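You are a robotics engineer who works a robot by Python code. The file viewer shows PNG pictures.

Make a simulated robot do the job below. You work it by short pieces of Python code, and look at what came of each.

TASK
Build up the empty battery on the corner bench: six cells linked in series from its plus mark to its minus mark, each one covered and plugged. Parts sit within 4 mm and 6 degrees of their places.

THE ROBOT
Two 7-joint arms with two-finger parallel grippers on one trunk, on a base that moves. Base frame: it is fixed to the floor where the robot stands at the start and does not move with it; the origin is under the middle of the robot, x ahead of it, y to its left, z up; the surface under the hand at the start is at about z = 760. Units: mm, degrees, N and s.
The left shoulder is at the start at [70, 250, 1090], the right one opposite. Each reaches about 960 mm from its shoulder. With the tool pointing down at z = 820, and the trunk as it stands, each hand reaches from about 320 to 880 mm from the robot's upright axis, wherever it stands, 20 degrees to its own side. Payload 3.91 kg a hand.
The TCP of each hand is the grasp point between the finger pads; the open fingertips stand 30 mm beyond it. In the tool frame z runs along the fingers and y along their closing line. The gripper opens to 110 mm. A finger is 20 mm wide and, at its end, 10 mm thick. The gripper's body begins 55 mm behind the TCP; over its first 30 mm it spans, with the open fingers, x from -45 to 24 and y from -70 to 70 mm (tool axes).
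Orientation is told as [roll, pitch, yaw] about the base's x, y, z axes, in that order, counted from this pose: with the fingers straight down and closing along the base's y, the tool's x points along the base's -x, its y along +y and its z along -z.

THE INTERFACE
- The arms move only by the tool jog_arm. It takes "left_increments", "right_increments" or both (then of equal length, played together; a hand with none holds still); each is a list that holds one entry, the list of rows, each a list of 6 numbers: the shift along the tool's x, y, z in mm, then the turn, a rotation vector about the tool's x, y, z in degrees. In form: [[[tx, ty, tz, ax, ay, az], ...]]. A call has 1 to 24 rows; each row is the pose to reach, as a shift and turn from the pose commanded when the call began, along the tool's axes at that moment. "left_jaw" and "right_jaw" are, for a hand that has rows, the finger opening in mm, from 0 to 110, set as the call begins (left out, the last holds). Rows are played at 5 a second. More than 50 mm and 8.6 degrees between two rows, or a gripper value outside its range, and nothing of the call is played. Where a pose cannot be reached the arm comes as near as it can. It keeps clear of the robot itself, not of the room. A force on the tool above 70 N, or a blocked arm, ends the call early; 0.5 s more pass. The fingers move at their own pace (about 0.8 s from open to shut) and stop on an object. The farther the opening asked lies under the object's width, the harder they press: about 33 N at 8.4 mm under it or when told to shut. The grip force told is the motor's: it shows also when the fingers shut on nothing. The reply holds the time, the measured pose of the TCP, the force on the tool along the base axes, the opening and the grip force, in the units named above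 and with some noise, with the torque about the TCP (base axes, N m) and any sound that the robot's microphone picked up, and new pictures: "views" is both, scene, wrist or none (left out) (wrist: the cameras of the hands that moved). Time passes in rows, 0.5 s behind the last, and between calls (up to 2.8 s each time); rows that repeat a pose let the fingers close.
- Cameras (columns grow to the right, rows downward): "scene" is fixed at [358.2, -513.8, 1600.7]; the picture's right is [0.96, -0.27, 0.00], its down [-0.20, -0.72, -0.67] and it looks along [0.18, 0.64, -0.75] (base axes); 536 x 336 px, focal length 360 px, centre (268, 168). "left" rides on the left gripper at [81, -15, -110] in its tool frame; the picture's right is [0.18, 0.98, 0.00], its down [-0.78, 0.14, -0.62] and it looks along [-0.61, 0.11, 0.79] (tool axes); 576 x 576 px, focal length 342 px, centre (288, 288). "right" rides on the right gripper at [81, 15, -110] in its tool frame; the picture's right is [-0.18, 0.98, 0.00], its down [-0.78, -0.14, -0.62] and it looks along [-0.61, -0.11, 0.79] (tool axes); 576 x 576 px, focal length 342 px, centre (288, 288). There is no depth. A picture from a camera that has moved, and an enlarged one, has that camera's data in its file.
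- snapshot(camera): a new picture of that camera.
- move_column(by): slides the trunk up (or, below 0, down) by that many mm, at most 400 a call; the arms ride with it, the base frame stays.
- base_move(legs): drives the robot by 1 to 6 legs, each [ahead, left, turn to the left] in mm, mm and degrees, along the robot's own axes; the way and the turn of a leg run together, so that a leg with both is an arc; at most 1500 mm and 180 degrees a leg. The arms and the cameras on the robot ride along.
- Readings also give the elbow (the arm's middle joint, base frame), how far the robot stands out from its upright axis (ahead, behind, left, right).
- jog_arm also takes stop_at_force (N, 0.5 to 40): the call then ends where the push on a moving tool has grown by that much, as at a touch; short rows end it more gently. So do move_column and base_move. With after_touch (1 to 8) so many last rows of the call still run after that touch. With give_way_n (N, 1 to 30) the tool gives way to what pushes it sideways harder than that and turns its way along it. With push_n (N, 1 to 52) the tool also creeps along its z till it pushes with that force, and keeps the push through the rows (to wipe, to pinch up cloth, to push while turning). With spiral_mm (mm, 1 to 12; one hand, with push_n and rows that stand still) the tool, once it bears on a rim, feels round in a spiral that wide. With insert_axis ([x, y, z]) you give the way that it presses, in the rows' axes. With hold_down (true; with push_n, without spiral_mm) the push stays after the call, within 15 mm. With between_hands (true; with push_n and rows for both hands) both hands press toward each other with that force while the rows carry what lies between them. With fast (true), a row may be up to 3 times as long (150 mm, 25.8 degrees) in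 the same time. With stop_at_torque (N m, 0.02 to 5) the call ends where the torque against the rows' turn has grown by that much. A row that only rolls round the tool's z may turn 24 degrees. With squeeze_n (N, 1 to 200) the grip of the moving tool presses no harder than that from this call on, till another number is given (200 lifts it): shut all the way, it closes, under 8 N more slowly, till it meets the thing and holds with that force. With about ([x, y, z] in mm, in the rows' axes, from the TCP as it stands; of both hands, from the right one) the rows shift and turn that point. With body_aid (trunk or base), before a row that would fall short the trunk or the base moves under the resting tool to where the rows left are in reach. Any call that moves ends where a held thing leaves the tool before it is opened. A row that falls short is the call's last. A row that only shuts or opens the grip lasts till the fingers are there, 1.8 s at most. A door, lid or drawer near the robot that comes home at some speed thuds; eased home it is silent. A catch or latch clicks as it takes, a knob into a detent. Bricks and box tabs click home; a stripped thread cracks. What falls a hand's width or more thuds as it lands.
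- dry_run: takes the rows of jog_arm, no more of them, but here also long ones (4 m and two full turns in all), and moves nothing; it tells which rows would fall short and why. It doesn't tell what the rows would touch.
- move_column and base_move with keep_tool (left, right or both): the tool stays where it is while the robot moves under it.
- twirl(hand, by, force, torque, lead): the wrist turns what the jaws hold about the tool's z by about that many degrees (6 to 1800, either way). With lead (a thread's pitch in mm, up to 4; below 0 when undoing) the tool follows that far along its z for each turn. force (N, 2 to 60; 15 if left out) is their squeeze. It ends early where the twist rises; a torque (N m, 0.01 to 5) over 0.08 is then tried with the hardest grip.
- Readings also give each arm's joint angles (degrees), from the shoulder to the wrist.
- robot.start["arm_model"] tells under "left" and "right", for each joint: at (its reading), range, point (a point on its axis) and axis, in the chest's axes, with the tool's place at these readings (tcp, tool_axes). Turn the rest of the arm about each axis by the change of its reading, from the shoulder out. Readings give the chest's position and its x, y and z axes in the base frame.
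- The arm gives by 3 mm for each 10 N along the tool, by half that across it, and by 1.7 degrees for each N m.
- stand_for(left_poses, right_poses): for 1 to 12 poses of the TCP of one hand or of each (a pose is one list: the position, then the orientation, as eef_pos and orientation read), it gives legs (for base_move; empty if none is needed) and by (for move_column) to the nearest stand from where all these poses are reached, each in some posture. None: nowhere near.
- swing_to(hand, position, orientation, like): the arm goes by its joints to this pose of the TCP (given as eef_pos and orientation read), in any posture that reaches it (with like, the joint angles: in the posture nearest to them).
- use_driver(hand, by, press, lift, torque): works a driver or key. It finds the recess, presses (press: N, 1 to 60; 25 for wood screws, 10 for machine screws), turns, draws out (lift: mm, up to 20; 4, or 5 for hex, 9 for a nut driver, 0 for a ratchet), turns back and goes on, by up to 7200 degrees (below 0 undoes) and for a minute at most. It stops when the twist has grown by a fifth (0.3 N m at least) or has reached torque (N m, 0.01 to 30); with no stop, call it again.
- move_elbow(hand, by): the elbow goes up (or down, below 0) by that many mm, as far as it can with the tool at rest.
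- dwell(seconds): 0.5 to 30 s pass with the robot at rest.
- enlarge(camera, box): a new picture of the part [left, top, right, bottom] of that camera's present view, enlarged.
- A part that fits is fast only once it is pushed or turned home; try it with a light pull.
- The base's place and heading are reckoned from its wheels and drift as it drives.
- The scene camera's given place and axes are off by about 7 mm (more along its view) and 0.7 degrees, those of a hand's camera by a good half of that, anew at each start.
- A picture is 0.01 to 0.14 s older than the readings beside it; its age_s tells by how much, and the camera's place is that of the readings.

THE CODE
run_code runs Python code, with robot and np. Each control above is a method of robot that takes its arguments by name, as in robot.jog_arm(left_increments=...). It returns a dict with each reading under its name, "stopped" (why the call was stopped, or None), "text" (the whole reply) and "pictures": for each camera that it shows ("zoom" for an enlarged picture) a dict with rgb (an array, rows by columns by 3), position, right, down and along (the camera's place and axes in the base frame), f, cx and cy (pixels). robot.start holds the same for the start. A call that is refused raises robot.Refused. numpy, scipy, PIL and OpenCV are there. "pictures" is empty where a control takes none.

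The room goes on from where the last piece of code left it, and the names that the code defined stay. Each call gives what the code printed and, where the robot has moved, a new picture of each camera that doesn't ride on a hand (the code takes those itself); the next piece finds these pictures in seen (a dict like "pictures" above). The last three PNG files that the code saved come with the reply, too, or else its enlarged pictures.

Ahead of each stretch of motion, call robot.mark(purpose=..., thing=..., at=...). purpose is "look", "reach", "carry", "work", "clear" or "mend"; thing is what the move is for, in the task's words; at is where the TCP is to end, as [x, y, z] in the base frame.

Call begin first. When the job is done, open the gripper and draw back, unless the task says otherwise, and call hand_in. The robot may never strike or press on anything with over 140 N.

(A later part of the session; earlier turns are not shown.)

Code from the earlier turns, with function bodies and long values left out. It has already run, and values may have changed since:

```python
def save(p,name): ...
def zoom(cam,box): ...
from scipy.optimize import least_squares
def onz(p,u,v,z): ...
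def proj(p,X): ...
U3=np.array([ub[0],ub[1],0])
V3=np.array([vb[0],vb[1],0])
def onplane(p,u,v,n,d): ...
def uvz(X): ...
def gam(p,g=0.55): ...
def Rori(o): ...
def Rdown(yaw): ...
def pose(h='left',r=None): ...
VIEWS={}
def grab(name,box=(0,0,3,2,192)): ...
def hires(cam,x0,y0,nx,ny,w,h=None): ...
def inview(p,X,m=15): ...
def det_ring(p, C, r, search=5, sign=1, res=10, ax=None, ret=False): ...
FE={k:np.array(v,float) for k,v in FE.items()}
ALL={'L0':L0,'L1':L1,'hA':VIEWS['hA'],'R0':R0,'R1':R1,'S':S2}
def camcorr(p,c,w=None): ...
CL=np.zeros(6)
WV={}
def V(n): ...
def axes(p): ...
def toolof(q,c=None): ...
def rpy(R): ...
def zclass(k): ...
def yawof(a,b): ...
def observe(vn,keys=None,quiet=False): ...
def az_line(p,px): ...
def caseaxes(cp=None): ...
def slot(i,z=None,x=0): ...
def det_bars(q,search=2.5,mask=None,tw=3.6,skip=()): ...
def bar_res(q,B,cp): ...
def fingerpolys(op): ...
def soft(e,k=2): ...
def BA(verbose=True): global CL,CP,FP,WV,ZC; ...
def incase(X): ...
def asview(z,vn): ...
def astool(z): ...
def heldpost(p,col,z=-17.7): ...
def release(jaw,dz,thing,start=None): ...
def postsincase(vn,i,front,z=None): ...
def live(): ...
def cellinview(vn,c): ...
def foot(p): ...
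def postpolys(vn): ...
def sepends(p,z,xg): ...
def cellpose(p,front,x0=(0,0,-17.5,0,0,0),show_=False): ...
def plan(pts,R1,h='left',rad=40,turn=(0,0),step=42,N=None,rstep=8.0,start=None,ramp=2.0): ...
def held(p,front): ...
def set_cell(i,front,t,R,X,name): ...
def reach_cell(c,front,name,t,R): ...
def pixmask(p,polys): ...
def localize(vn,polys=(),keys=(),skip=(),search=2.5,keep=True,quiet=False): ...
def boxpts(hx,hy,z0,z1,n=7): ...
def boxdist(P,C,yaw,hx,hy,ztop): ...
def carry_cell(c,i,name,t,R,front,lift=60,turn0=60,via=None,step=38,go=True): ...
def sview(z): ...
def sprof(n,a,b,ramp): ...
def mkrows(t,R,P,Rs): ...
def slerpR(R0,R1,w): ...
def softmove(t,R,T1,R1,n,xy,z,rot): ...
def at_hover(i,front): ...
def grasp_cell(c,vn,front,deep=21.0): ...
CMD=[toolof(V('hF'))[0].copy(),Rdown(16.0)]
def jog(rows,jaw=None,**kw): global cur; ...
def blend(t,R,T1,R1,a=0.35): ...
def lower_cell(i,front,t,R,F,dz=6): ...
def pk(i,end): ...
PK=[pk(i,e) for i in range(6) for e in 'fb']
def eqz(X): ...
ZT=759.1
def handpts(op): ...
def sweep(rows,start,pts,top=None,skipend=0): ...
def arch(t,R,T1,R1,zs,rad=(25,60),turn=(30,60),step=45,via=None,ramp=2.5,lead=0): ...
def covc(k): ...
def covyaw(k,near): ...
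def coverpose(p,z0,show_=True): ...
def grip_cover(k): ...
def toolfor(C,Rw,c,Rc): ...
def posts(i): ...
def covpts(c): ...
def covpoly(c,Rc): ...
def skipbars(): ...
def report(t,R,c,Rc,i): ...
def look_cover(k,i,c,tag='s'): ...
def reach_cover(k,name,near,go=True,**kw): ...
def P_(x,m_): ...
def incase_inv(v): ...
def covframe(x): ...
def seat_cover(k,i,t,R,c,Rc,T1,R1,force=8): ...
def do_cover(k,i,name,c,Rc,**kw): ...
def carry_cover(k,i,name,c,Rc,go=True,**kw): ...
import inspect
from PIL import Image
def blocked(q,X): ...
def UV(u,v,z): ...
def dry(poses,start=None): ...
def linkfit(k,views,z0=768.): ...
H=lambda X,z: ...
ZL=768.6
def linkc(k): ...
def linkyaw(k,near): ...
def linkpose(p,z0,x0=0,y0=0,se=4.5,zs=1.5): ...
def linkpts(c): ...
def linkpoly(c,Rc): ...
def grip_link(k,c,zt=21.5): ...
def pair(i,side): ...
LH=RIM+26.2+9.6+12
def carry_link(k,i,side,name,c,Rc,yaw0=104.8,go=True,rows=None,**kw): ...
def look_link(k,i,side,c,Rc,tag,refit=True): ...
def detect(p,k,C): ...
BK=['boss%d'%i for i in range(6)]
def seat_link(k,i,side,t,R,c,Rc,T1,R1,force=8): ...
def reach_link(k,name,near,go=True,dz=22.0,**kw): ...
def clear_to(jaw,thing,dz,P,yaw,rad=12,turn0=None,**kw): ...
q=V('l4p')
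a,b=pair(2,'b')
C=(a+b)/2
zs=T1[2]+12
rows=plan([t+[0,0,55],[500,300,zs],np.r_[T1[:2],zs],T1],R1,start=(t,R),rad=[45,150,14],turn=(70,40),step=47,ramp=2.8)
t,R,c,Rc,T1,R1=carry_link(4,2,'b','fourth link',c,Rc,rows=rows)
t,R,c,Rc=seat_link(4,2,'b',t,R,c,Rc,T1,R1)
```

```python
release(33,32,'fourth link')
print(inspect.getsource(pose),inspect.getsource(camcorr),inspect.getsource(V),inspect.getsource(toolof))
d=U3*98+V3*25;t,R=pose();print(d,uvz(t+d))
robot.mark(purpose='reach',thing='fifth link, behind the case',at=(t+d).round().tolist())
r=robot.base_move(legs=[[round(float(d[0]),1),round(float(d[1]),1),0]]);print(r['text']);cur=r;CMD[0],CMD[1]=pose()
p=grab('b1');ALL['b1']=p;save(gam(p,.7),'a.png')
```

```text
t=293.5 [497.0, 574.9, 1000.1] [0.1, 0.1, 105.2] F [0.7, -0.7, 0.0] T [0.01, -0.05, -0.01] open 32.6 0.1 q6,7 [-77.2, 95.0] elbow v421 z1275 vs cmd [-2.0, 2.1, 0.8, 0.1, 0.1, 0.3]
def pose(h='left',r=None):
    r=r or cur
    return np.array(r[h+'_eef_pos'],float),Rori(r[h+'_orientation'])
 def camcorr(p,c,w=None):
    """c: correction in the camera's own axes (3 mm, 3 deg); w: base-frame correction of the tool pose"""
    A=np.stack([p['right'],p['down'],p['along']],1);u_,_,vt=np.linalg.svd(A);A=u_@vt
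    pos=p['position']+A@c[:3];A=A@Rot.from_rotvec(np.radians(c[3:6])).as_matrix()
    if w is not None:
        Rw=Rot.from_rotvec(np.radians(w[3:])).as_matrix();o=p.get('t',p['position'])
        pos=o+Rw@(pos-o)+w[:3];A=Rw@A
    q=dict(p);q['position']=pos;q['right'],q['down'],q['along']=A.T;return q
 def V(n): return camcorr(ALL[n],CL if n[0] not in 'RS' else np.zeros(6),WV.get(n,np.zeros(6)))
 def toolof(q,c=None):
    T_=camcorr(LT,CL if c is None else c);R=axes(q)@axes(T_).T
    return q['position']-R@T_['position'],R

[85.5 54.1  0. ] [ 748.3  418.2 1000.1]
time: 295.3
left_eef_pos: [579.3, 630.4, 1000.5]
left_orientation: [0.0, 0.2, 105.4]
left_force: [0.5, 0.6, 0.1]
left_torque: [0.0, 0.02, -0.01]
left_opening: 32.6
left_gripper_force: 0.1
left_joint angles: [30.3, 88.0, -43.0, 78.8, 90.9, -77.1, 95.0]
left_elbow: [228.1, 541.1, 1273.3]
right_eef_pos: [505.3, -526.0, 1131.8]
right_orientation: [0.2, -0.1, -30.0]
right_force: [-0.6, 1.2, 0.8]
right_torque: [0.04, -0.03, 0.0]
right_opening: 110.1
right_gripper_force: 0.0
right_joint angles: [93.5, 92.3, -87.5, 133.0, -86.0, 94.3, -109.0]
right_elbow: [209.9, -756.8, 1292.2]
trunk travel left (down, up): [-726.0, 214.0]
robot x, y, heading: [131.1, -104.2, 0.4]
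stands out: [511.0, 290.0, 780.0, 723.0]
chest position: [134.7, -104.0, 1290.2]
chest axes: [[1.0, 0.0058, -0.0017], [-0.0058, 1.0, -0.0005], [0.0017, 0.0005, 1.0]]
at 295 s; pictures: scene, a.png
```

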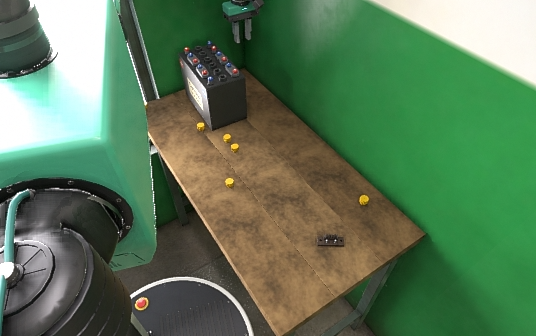

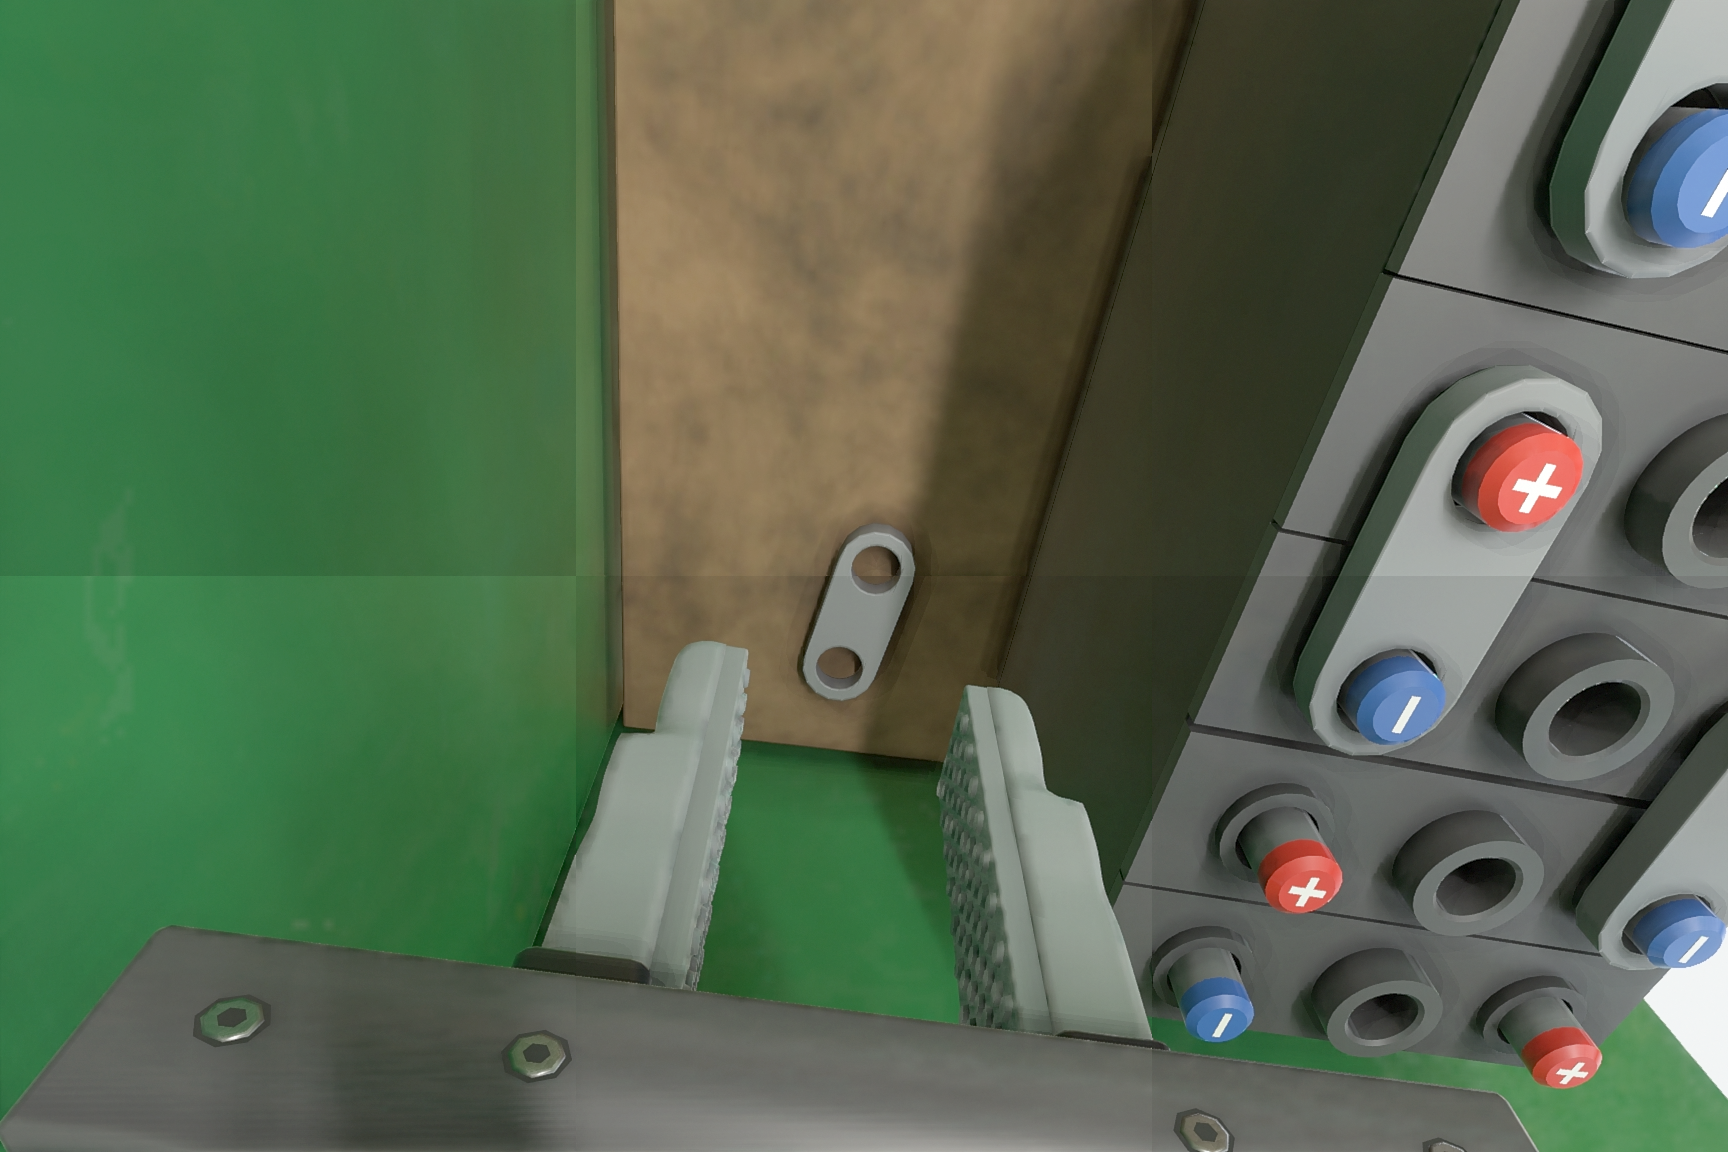

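```python
p=ALL['b1'];q=camcorr(p,CL);ob={}
for k in PK+BK+['link5a','link5b']:
    if inview(q,FE[k],25):
        X=detect(q,k,FE[k])
        if X is not None: ob[k]=proj(q,X);print(k,np.round(X-FE[k],1))
def res(w):
    qq=camcorr(p,CL,w);return np.r_[np.concatenate([soft((proj(qq,FE[k])-uv)*((FE[k]-qq['position'])@qq['along'])/qq['f']/.15) for k,uv in ob.items()]),w/np.array([10,10,1,.1,.1,1])]
s=least_squares(res,np.zeros(6));WV['b1']=s.x;t,R=toolof(V('b1'));print(np.round(s.fun,1));print(t,p['t'],t-p['t'],rpy(R),rpy(p['R']))
q=V('b1')
print('corner line',[uvz(onplane(q,*px,U3,832)) for px in ((622,712),(590,800),(545,925))],[uvz(onplane(q,*px,V3,560)) for px in ((622,712),(590,800),(545,925))])
print('bench corner',uvz(onz(q,624,727,ZT)))
S=ALL['S'];print(S['rgb'].shape);Image.fromarray(S['rgb']).resize((S['rgb'].shape[1]*1600//S['rgb'].shape[1],S['rgb'].shape[0]*1600//S['rgb'].shape[1])).save('b.png')
print(list(ALL))
```

```text
p2b+ [-3.2 -2.1 -0. ]
p3b- [-3.4 -1.9 -0. ]
p4f- [-3.7 -2.  -0. ]
p4b+ [-3.5 -1.7 -0. ]
p5f+ [-4.  -1.8  0. ]
p5b- [-3.6 -1.4  0. ]
boss3 [-3.5 -2.   0. ]
boss4 [-3.7 -1.9  0. ]
boss5 [-3.8 -1.6  0. ]
link5a [-2.9 -1.1  0. ]
link5b [-2.8 -1.2  0. ]
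[-0.2 -0.1 -0.1  0.1  0.2  0.2  0.1  0.1 -0.   0.2  0.4  0.2 -0.3 -0.2 -0.3 -0.1 -0.1  0.   0.2 -0.2  0.3 -0.3  0.3  0.2 -1.  -1.1  0.6 -0.1]
[583.5 630.9 999.2] [ 579.3  630.4 1000.5] [ 4.2  0.5 -1.3] [  0.1   0.3 105.4] [  0.    0.2 105.4]
corner line [array([832. , 568.4, 724. ]), array([832. , 569.1, 790. ]), array([832. , 570.3, 860.5])] [array([829.3, 560. , 738.1]), array([829.1, 560. , 802.7]), array([828.7, 560. , 871.7])]
bench corner [824.6 554.2 759.1]
(1344, 1608, 3)
['L0', 'L1', 'hA', 'R0', 'R1', 'S', 'gA', 's5h', 'S1', 's5d', 's5e', 's5r', 'hB', 'gB', 's4h', 's4d', 's4r', 'hC', 'gC', 's3h', 's3d', 's3r', 'hD', 'gD', 'm1', 'm2', 'm3', 'm4', 'm5', 'm6', 's2h', 's2d', 's2r', 'hE', 'dE', 'gE', 's0h', 's0d', 's0r', 'hF', 'dF', 'gF', 's1h', 's1d', 's1r', 'c1p', 'c1g', 'c1h', 'c1s', 'c1t', 'c2p', 'c2g', 'c2h', 'c2s', 'c6p', 'c6g', 'c6h', 'c6s', 'c6t', 'c6u', 'c4p', 'c4g', 'c4h', 'c4m', 'c4s', 'c5a', 'c5p', 'c5g', 'c5h', 'c5m', 'c5s', 'c3p', 'c3g', 'c3p2', 'c3g2', 'c3h', 'c3m', 'c3s', 'c3t', 'c3r', 'l1p', 'l1g', 'l1h', 'l1s', 'l2p', 'l2g', 'l2h', 'l2s', 'l3p', 'l3g', 'l3h', 'l3s', 'l4p', 'l4g', 'l4h', 'l4s', 'b1']
at 295 s; pictures: b.png
```

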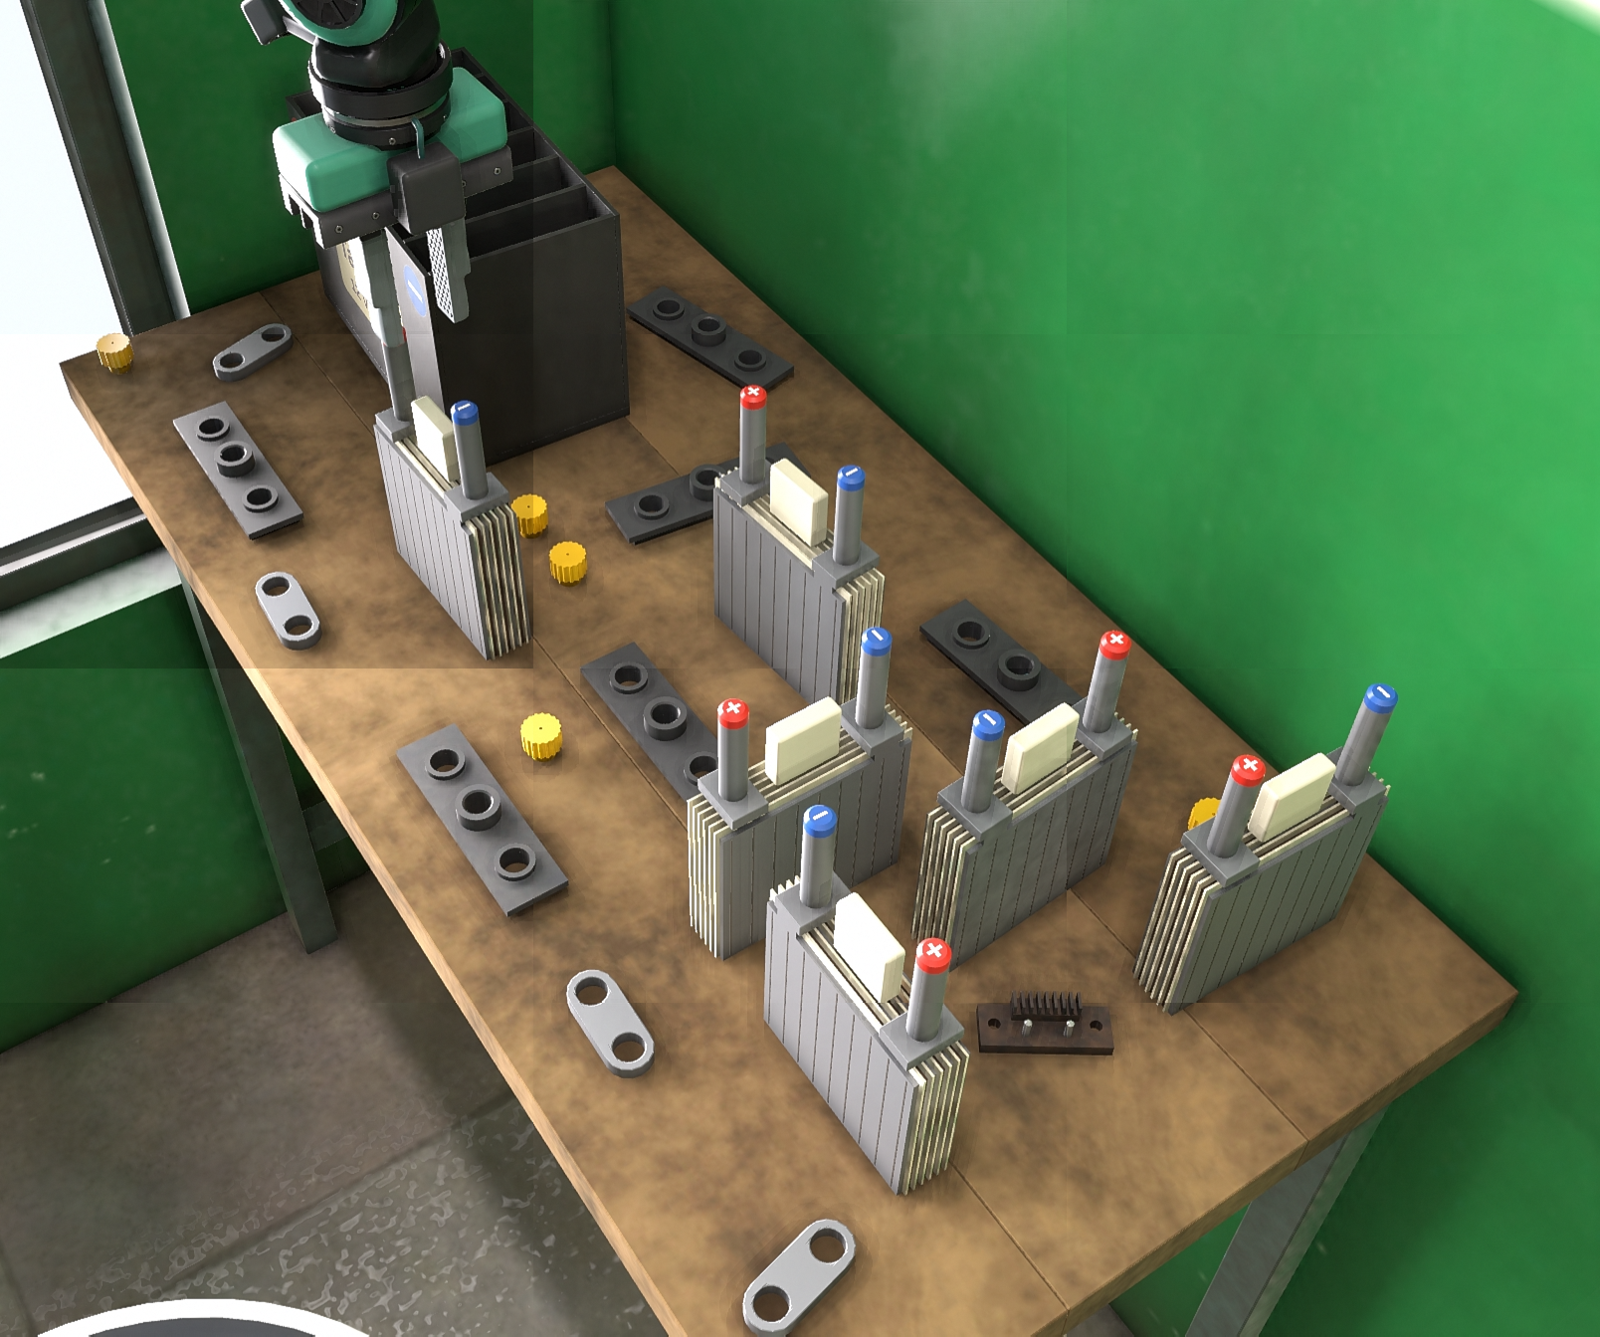

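```python
GOFF=np.array([4.0,0.3,-0.3])
def pose(h='left',r=None):
    r=r or cur
    return np.array(r[h+'_eef_pos'],float)+GOFF,Rori(r[h+'_orientation'])
def grab(name,box=(0,0,3,2,192)):
    p=hires('left',*box);p['position']=np.array(p['position'],float)+GOFF;p['t'],p['R']=pose();p['opening']=cur['left_opening'];VIEWS[name]=p;return p
CMD[0],CMD[1]=pose()
O,A=caseaxes()
G5=O+A@[141,96.5,0];G5[2]=ZL+21.7;R5=Rdown(101)
print(uvz(G5),R5.T@(linkc(5)-G5))
t,R=toolof(V('b1'))
T1=G5+[0,0,45]
rows=plan([np.r_[G5[:2],930],T1],R5,start=(t,R),rad=50,turn=(0,80),step=30,ramp=2.5)
print(len(rows),sweep(rows,(t,R),handpts(71),top=5))
full=rows+mkrows(t,R,[G5],[R5]);d=robot.dry_run(left_increments=[full]);print(d['text']);assert 'every row' in d['text']
robot.mark(purpose='reach',thing='fifth link, behind the case',at=G5.round().tolist())
r=jog(rows,jaw=71);print(r['left_elbow'],uvz(np.array(r['left_elbow'])))
p=grab('l5a');ALL['l5a']=p;save(gam(p,.7),'a.png')
z=zoom('scene',[150,0,300,130]);Image.fromarray(z['rgb']).resize((z['rgb'].shape[1]*2,z['rgb'].shape[0]*2),Image.LANCZOS).save('b.png')
t,R=localize('l5a',[],keys=['link5a','link5b'],skip='all',keep=False);print(R.T@(linkc(5)-t))
```

```text
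[753.9 484.5 790.3] [-7.  15.5 21.8]
9 {'case': 16.9, 'posts': 33.4, 'wallF': 20.9, 'wallB': 21.5}
every row is in reach
t=297.6 [564.8, 693.2, 836.6] [0.0, 0.0, 101.2] F [-0.5, -0.6, -0.1] T [-0.01, 0.04, 0.0] open 70.6 0.0 q6,7 [-66.1, 74.7] elbow v413 z1180 vs cmd [1.5, -0.4, -0.1, -0.1, 0.1, 0.2]
[268.4, 521.6, 1180.1] [ 416.4  413.1 1180.1]
l5a {'link5a': 0.73, 'link5b': 0.73} vs reading [-1.7  0.1  0.2] case [140.82, 96.44, -92.92] rpy [0.04, 0.03, 101.21]
[-7.1 15.2 68. ]
at 298 s; pictures: scene, a.png, b.png
```

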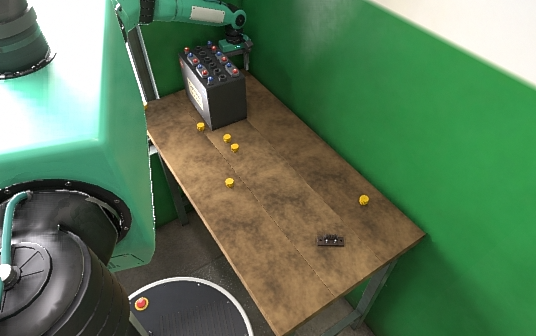

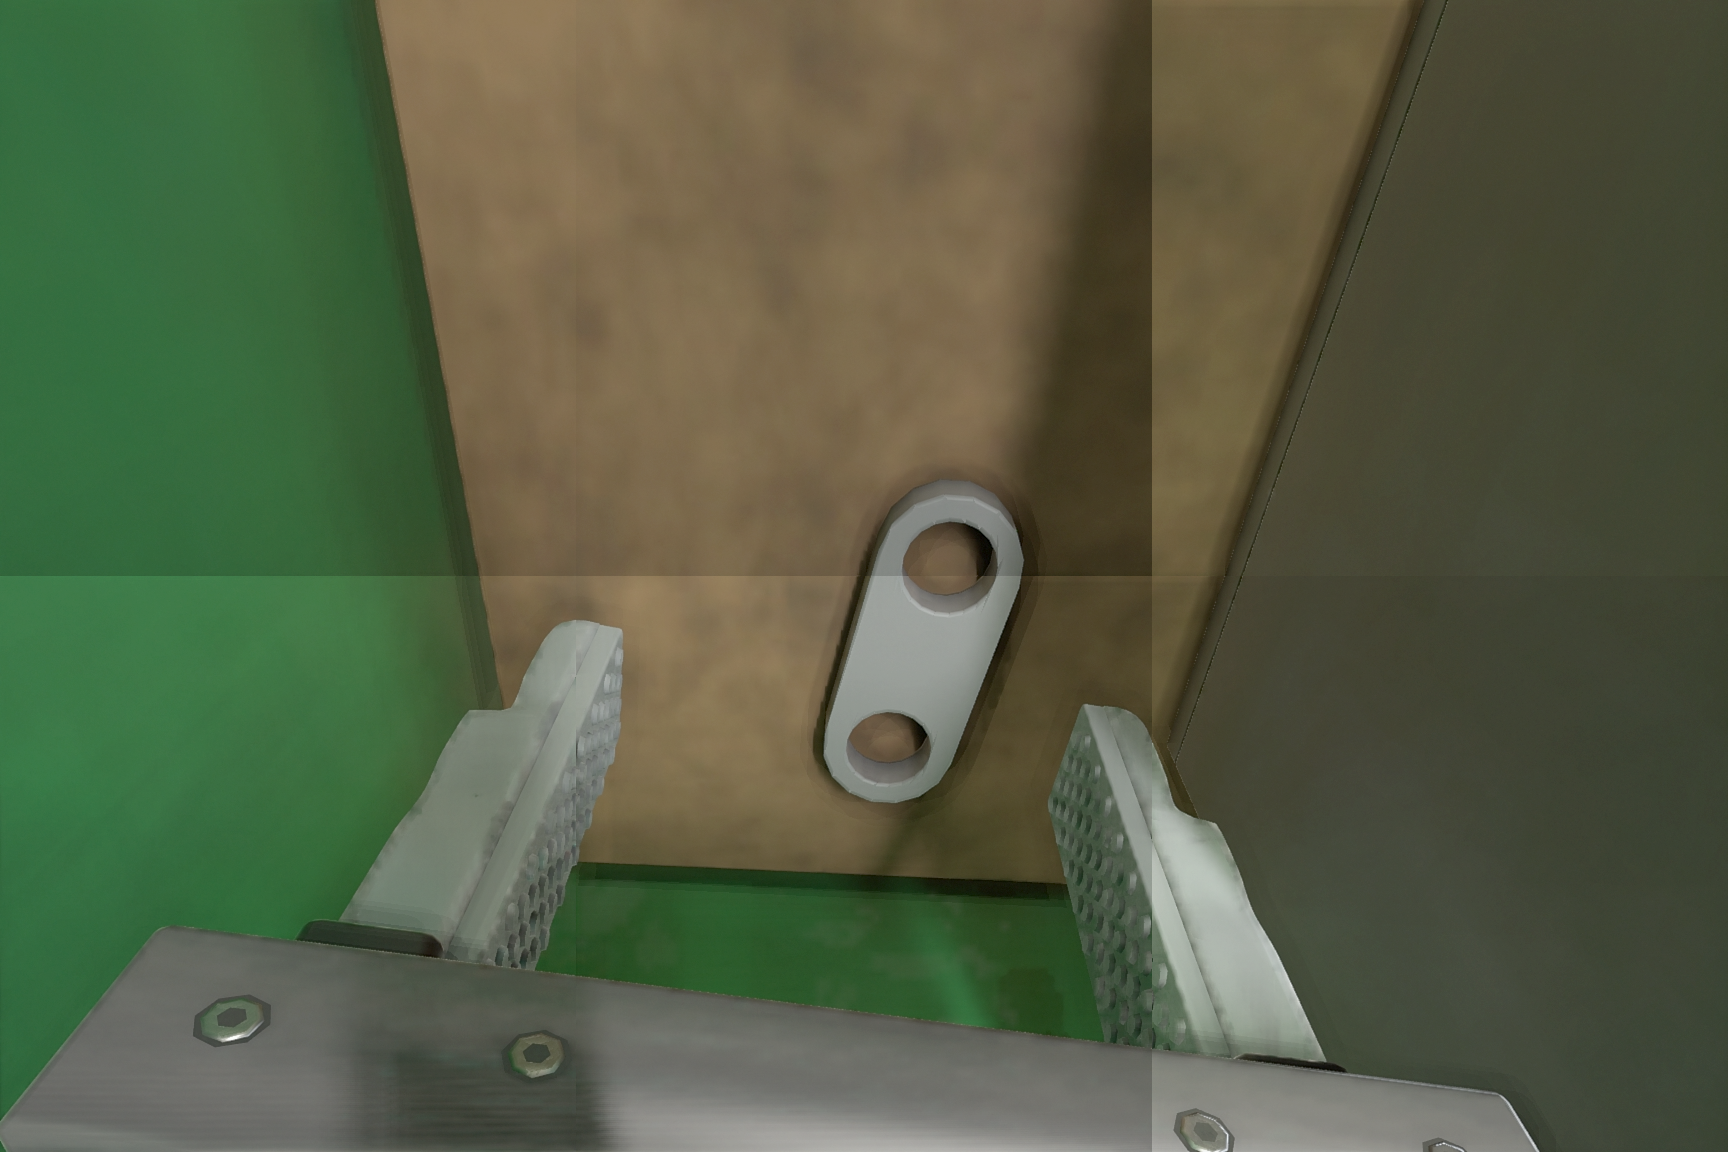

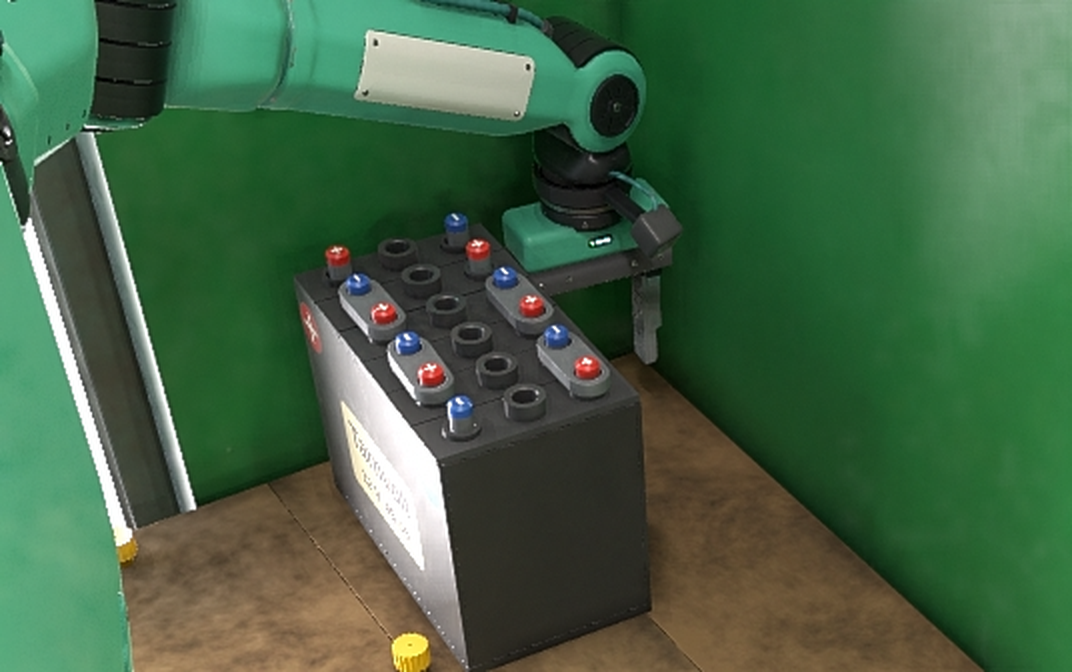

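```python
c,Rc=linkpose(ALL['l5a'],68,-7,15.5,se=5,zs=.7)
d=np.array([c[0]+6.5,c[1]-15.8,c[2]-21.5]);print(d)
t,R=pose()
rows=plan([t+R@d],R,start=(t,R),step=5,ramp=1.2)
r=jog(rows,stop_at_force=5)
p=grab('l5p');ALL['l5p']=p;save(gam(p,.7),'a.png')
c,Rc=linkpose(p,21.5,-6.5,15.8,se=5)
```

```text
[([13.02, 16.3, 68.0], 1.002, 1.0), ([-26.86, 12.65, 68.0], 0.998, 1.0)]
link in tool [-6.89, 14.47, 67.93, 5.22] res [-0.1  0.1  0.1 -0.1]
[-0.4 -1.3 46.4]
t=300.1 [564.8, 694.7, 791.2] [0.0, 0.0, 101.2] F [0.6, -0.2, -0.1] T [-0.02, 0.0, 0.02] open 70.6 0.0 q6,7 [-63.9, 71.1] elbow v398 z1148 vs cmd [0.2, 0.3, 0.9, -0.1, 0.1, 0.2]
[([13.69, 16.89, 21.5], 0.988, 1.0), ([-25.74, 13.36, 21.5], 0.989, 0.88)]
link in tool [-6.82, 15.36, 22.68, 5.08] res [ 0.  -0.2 -0.   0.3]
at 300 s; pictures: scene, a.png
```

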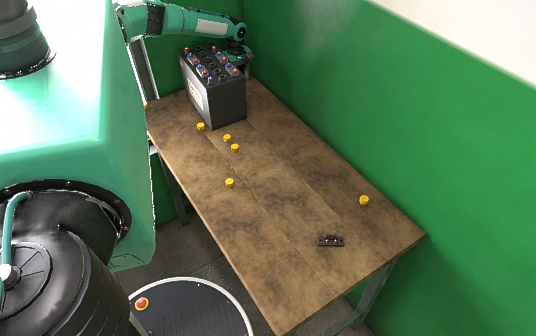

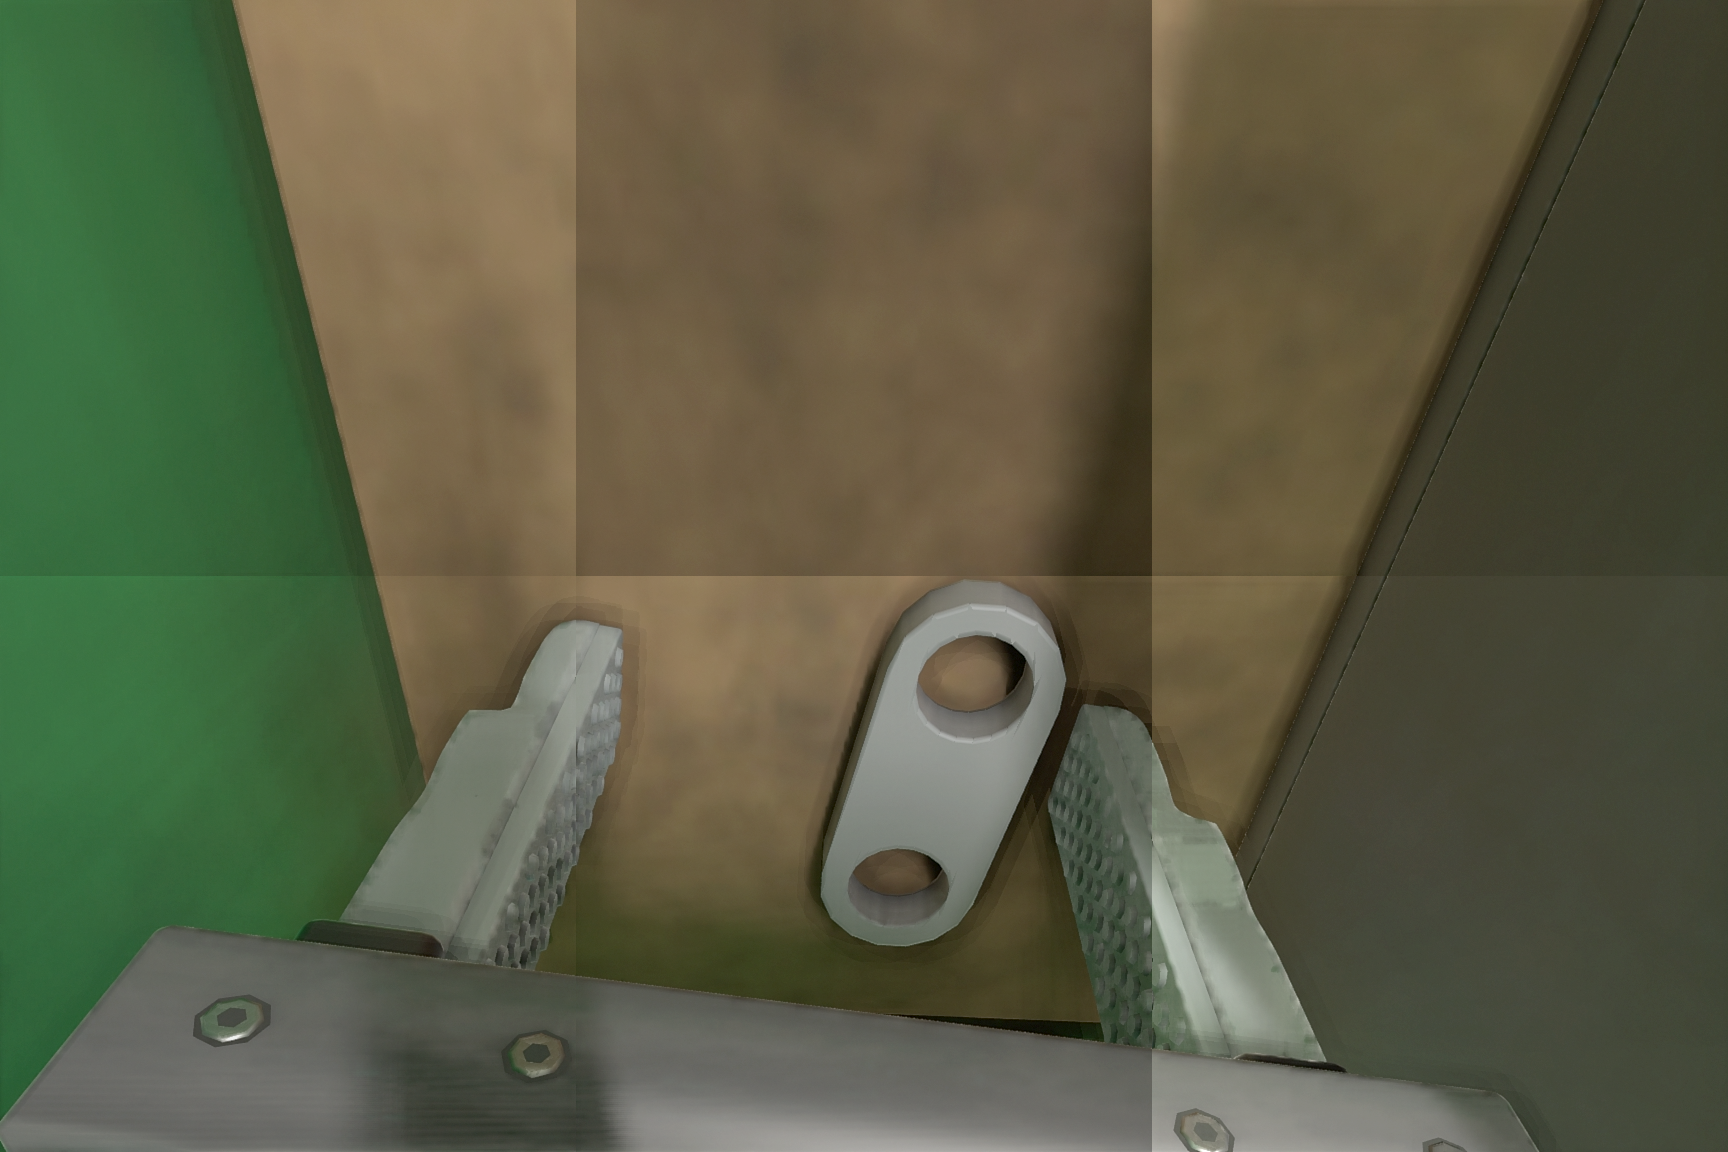

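```python
r=jog([[-2,0,1.3,0,0,0]]*4,jaw=0)
p=grab('l5g');ALL['l5g']=p;save(gam(p,.7),'a.png')
c,Rc=linkpose(p,21.6,-5,0,se=5)
```

```text
t=301.0 [566.4, 695.9, 790.8] [0.0, -0.2, 101.3] F [0.7, -1.3, 2.8] T [-0.09, -0.03, 0.01] open 26.6 32.7 q6,7 [-63.7, 70.9] elbow v396 z1146 vs cmd [2.1, -0.5, 1.8, 0.1, 0.1, 0.3]
  > left_mean force: [0.96, 0.05, 2.19]
  > right_mean force: [-0.51, 0.26, -0.11]
[([13.71, 0.14, 21.6], 1.0, 1.0), ([-26.28, 0.04, 21.6], 1.0, 0.72)]
link in tool [-6.3, 0.09, 21.63, 0.15] res [ 0. -0. -0.  0.]
at 301 s; pictures: scene, a.png
```

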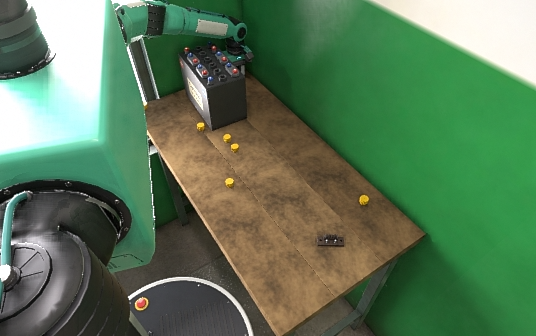

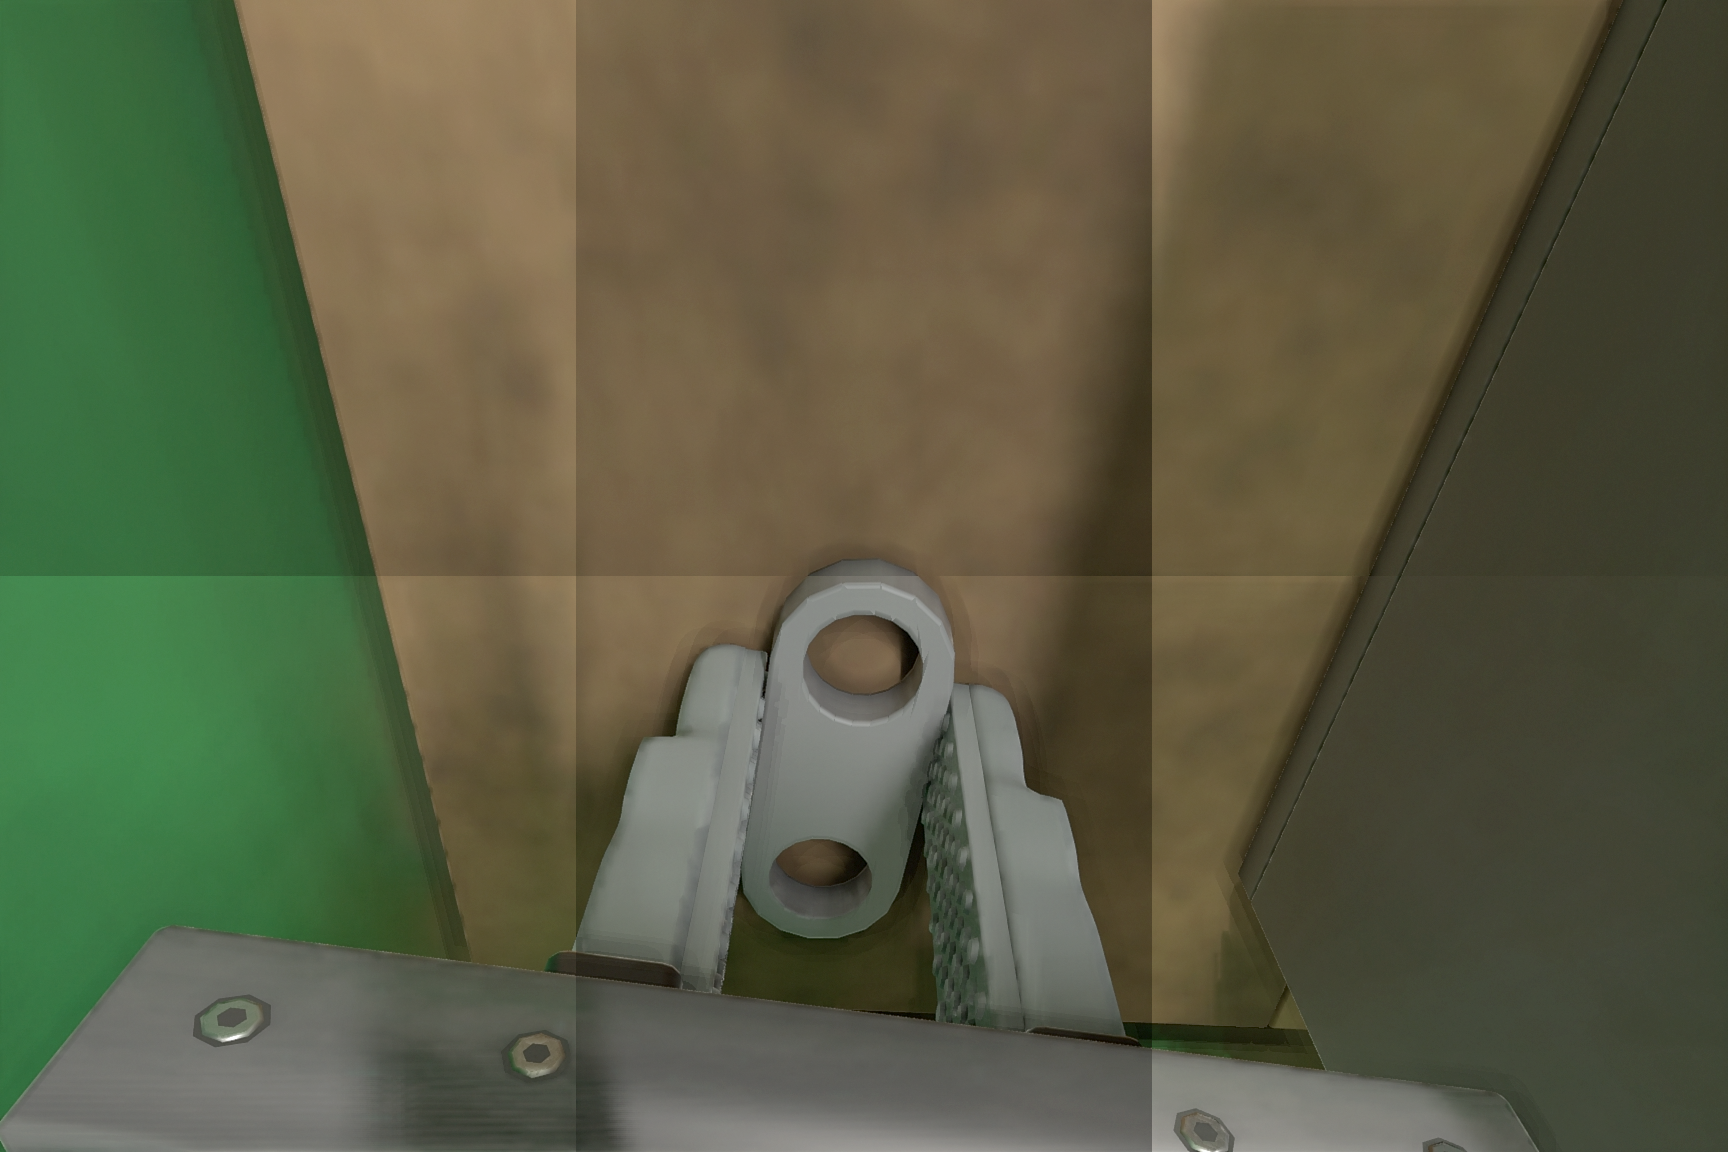

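```python
t,R,c,Rc,T1,R1=carry_link(5,4,'b','fifth link',c,Rc,rad=(40,14),turn=(150,30),step=38)
```

```text
13 {'case': 20.6, 'posts': 11.9, 'wallF': 20.0, 'wallB': 17.9}
t=303.9 [472.8, 647.5, 997.4] [0.0, 0.1, 102.5] F [0.7, 0.2, -1.5] T [-0.02, 0.03, 0.02] open 26.6 32.9 q6,7 [-58.4, 85.4] elbow v458 z1379 vs cmd [1.2, 0.1, 0.2, -0.0, 0.1, -0.2]
[([13.69, 0.2, 21.63], 1.001, 0.94), ([-26.23, 0.08, 21.63], 0.992, 0.83)]
link in tool [-6.34, 0.15, 21.73, 0.17] res [ 0.  -0.1 -0.   0.2]
l5h {'p2f-': 0.09, 'p3f+': 0.07, 'p3b-': 0.09, 'p4f-': 0.02, 'p5f+': 0.05, 'boss3': 0.04, 'boss4': 0.04} vs reading [-1.8 -0.2 -0.1] case [40.05, 75.49, 67.55] rpy [-0.01, 0.2, 102.45]
holes vs posts [[-3.3, 1.37, 19.66], [-2.92, 2.12, 19.51]] top over rim 45.8
at 304 s; pictures: scene, a.png
```

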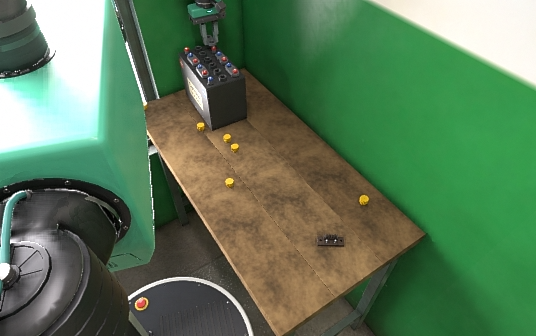

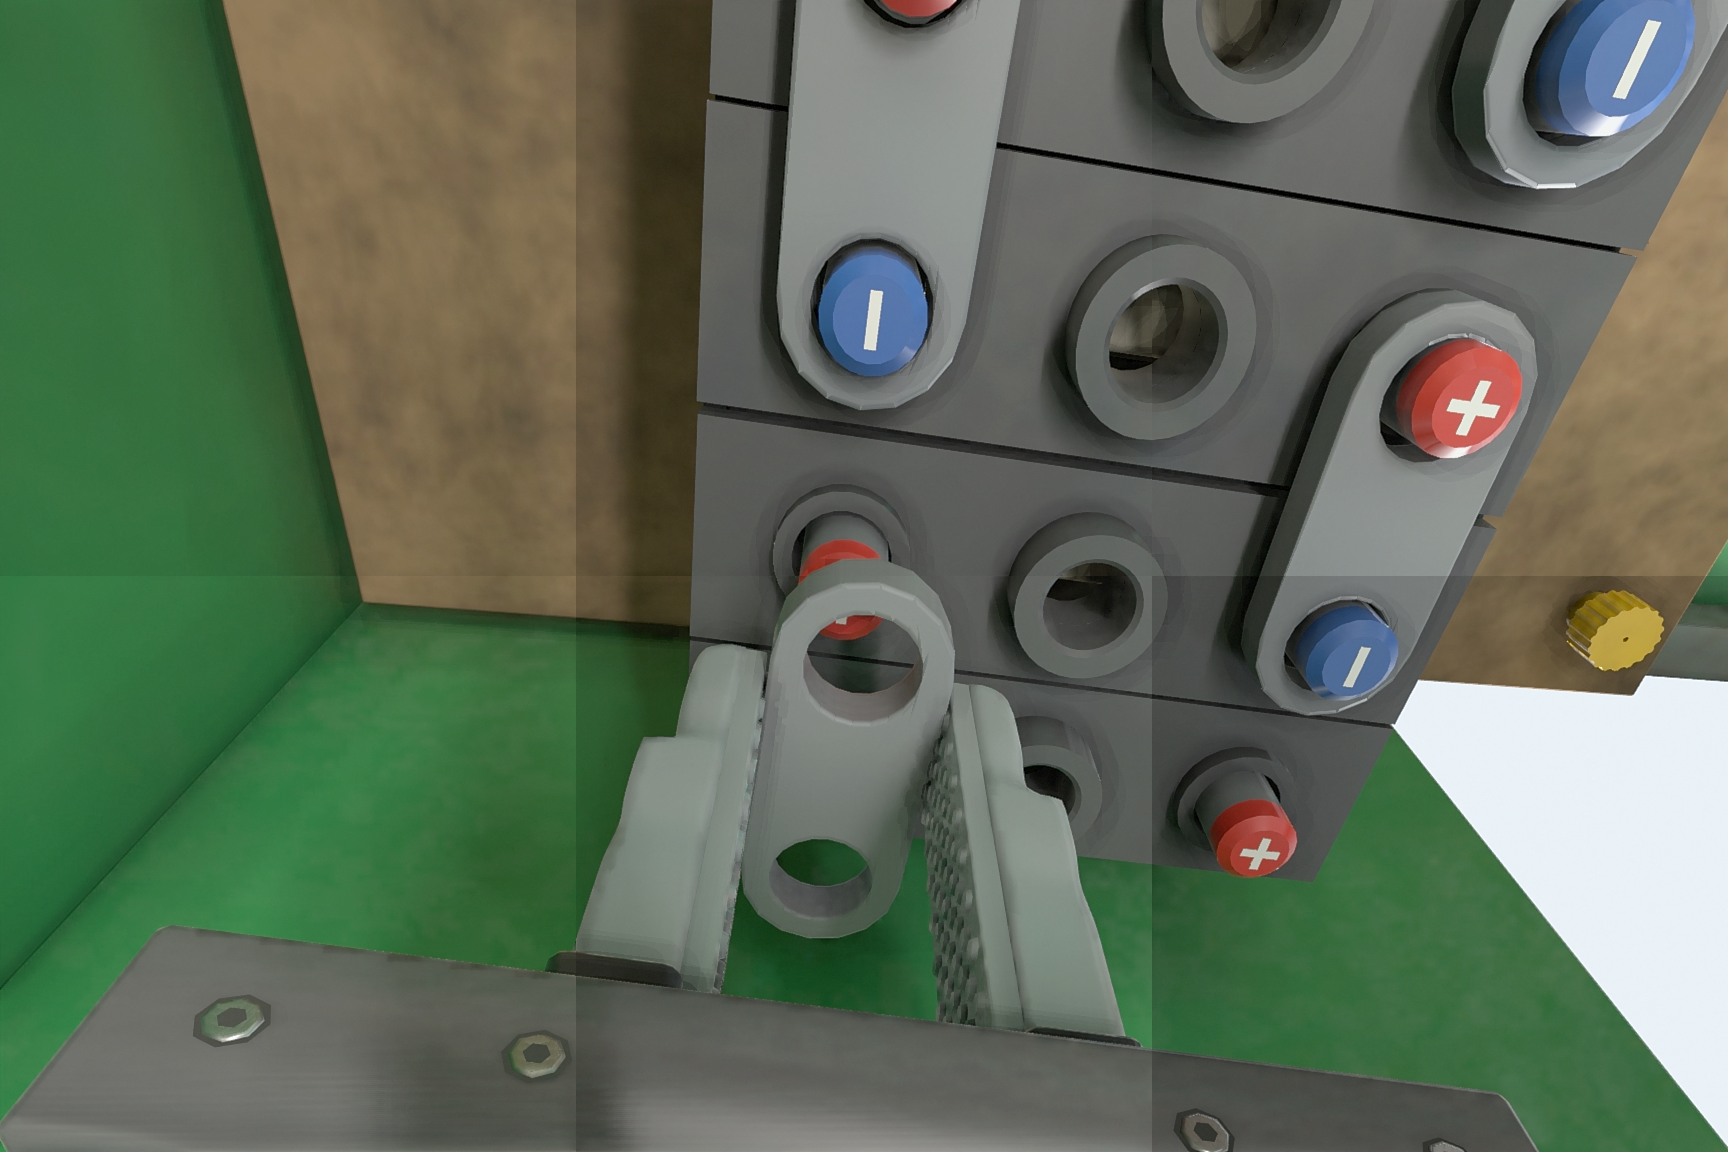

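```python
GOFF=np.array([2.6,0.2,-0.3]);CMD[0]=CMD[0]+[-1.4,-.1,0]
t,R,c,Rc=seat_link(5,4,'b',t,R,c,Rc,T1,R1)
```

```text
t=306.1 [476.4, 646.2, 970.1] [-0.1, -0.2, 102.9] F [-1.4, 1.4, 3.6] T [-0.09, 0.06, 0.01] open 26.6 33.0 q6,7 [-56.3, 86.8] elbow v459 z1359 vs cmd [1.7, -0.5, 3.0, 0.1, 0.0, -0.2]
l5s {'p3f+': 0.06, 'p3b-': 0.07, 'p4f-': 0.03, 'p4b+': 0.05, 'p5f+': 0.02, 'p5b-': 0.09, 'boss3': 0.02, 'boss4': 0.01} vs reading [-1.4  0.5 -0.7] case [42.34, 74.12, 39.62] rpy [-0.09, -0.19, 102.91]
holes vs posts [[-0.86, 0.15, -8.36], [-0.8, 0.91, -8.24]] top over rim 17.92
at 306 s; pictures: scene, a.png
```

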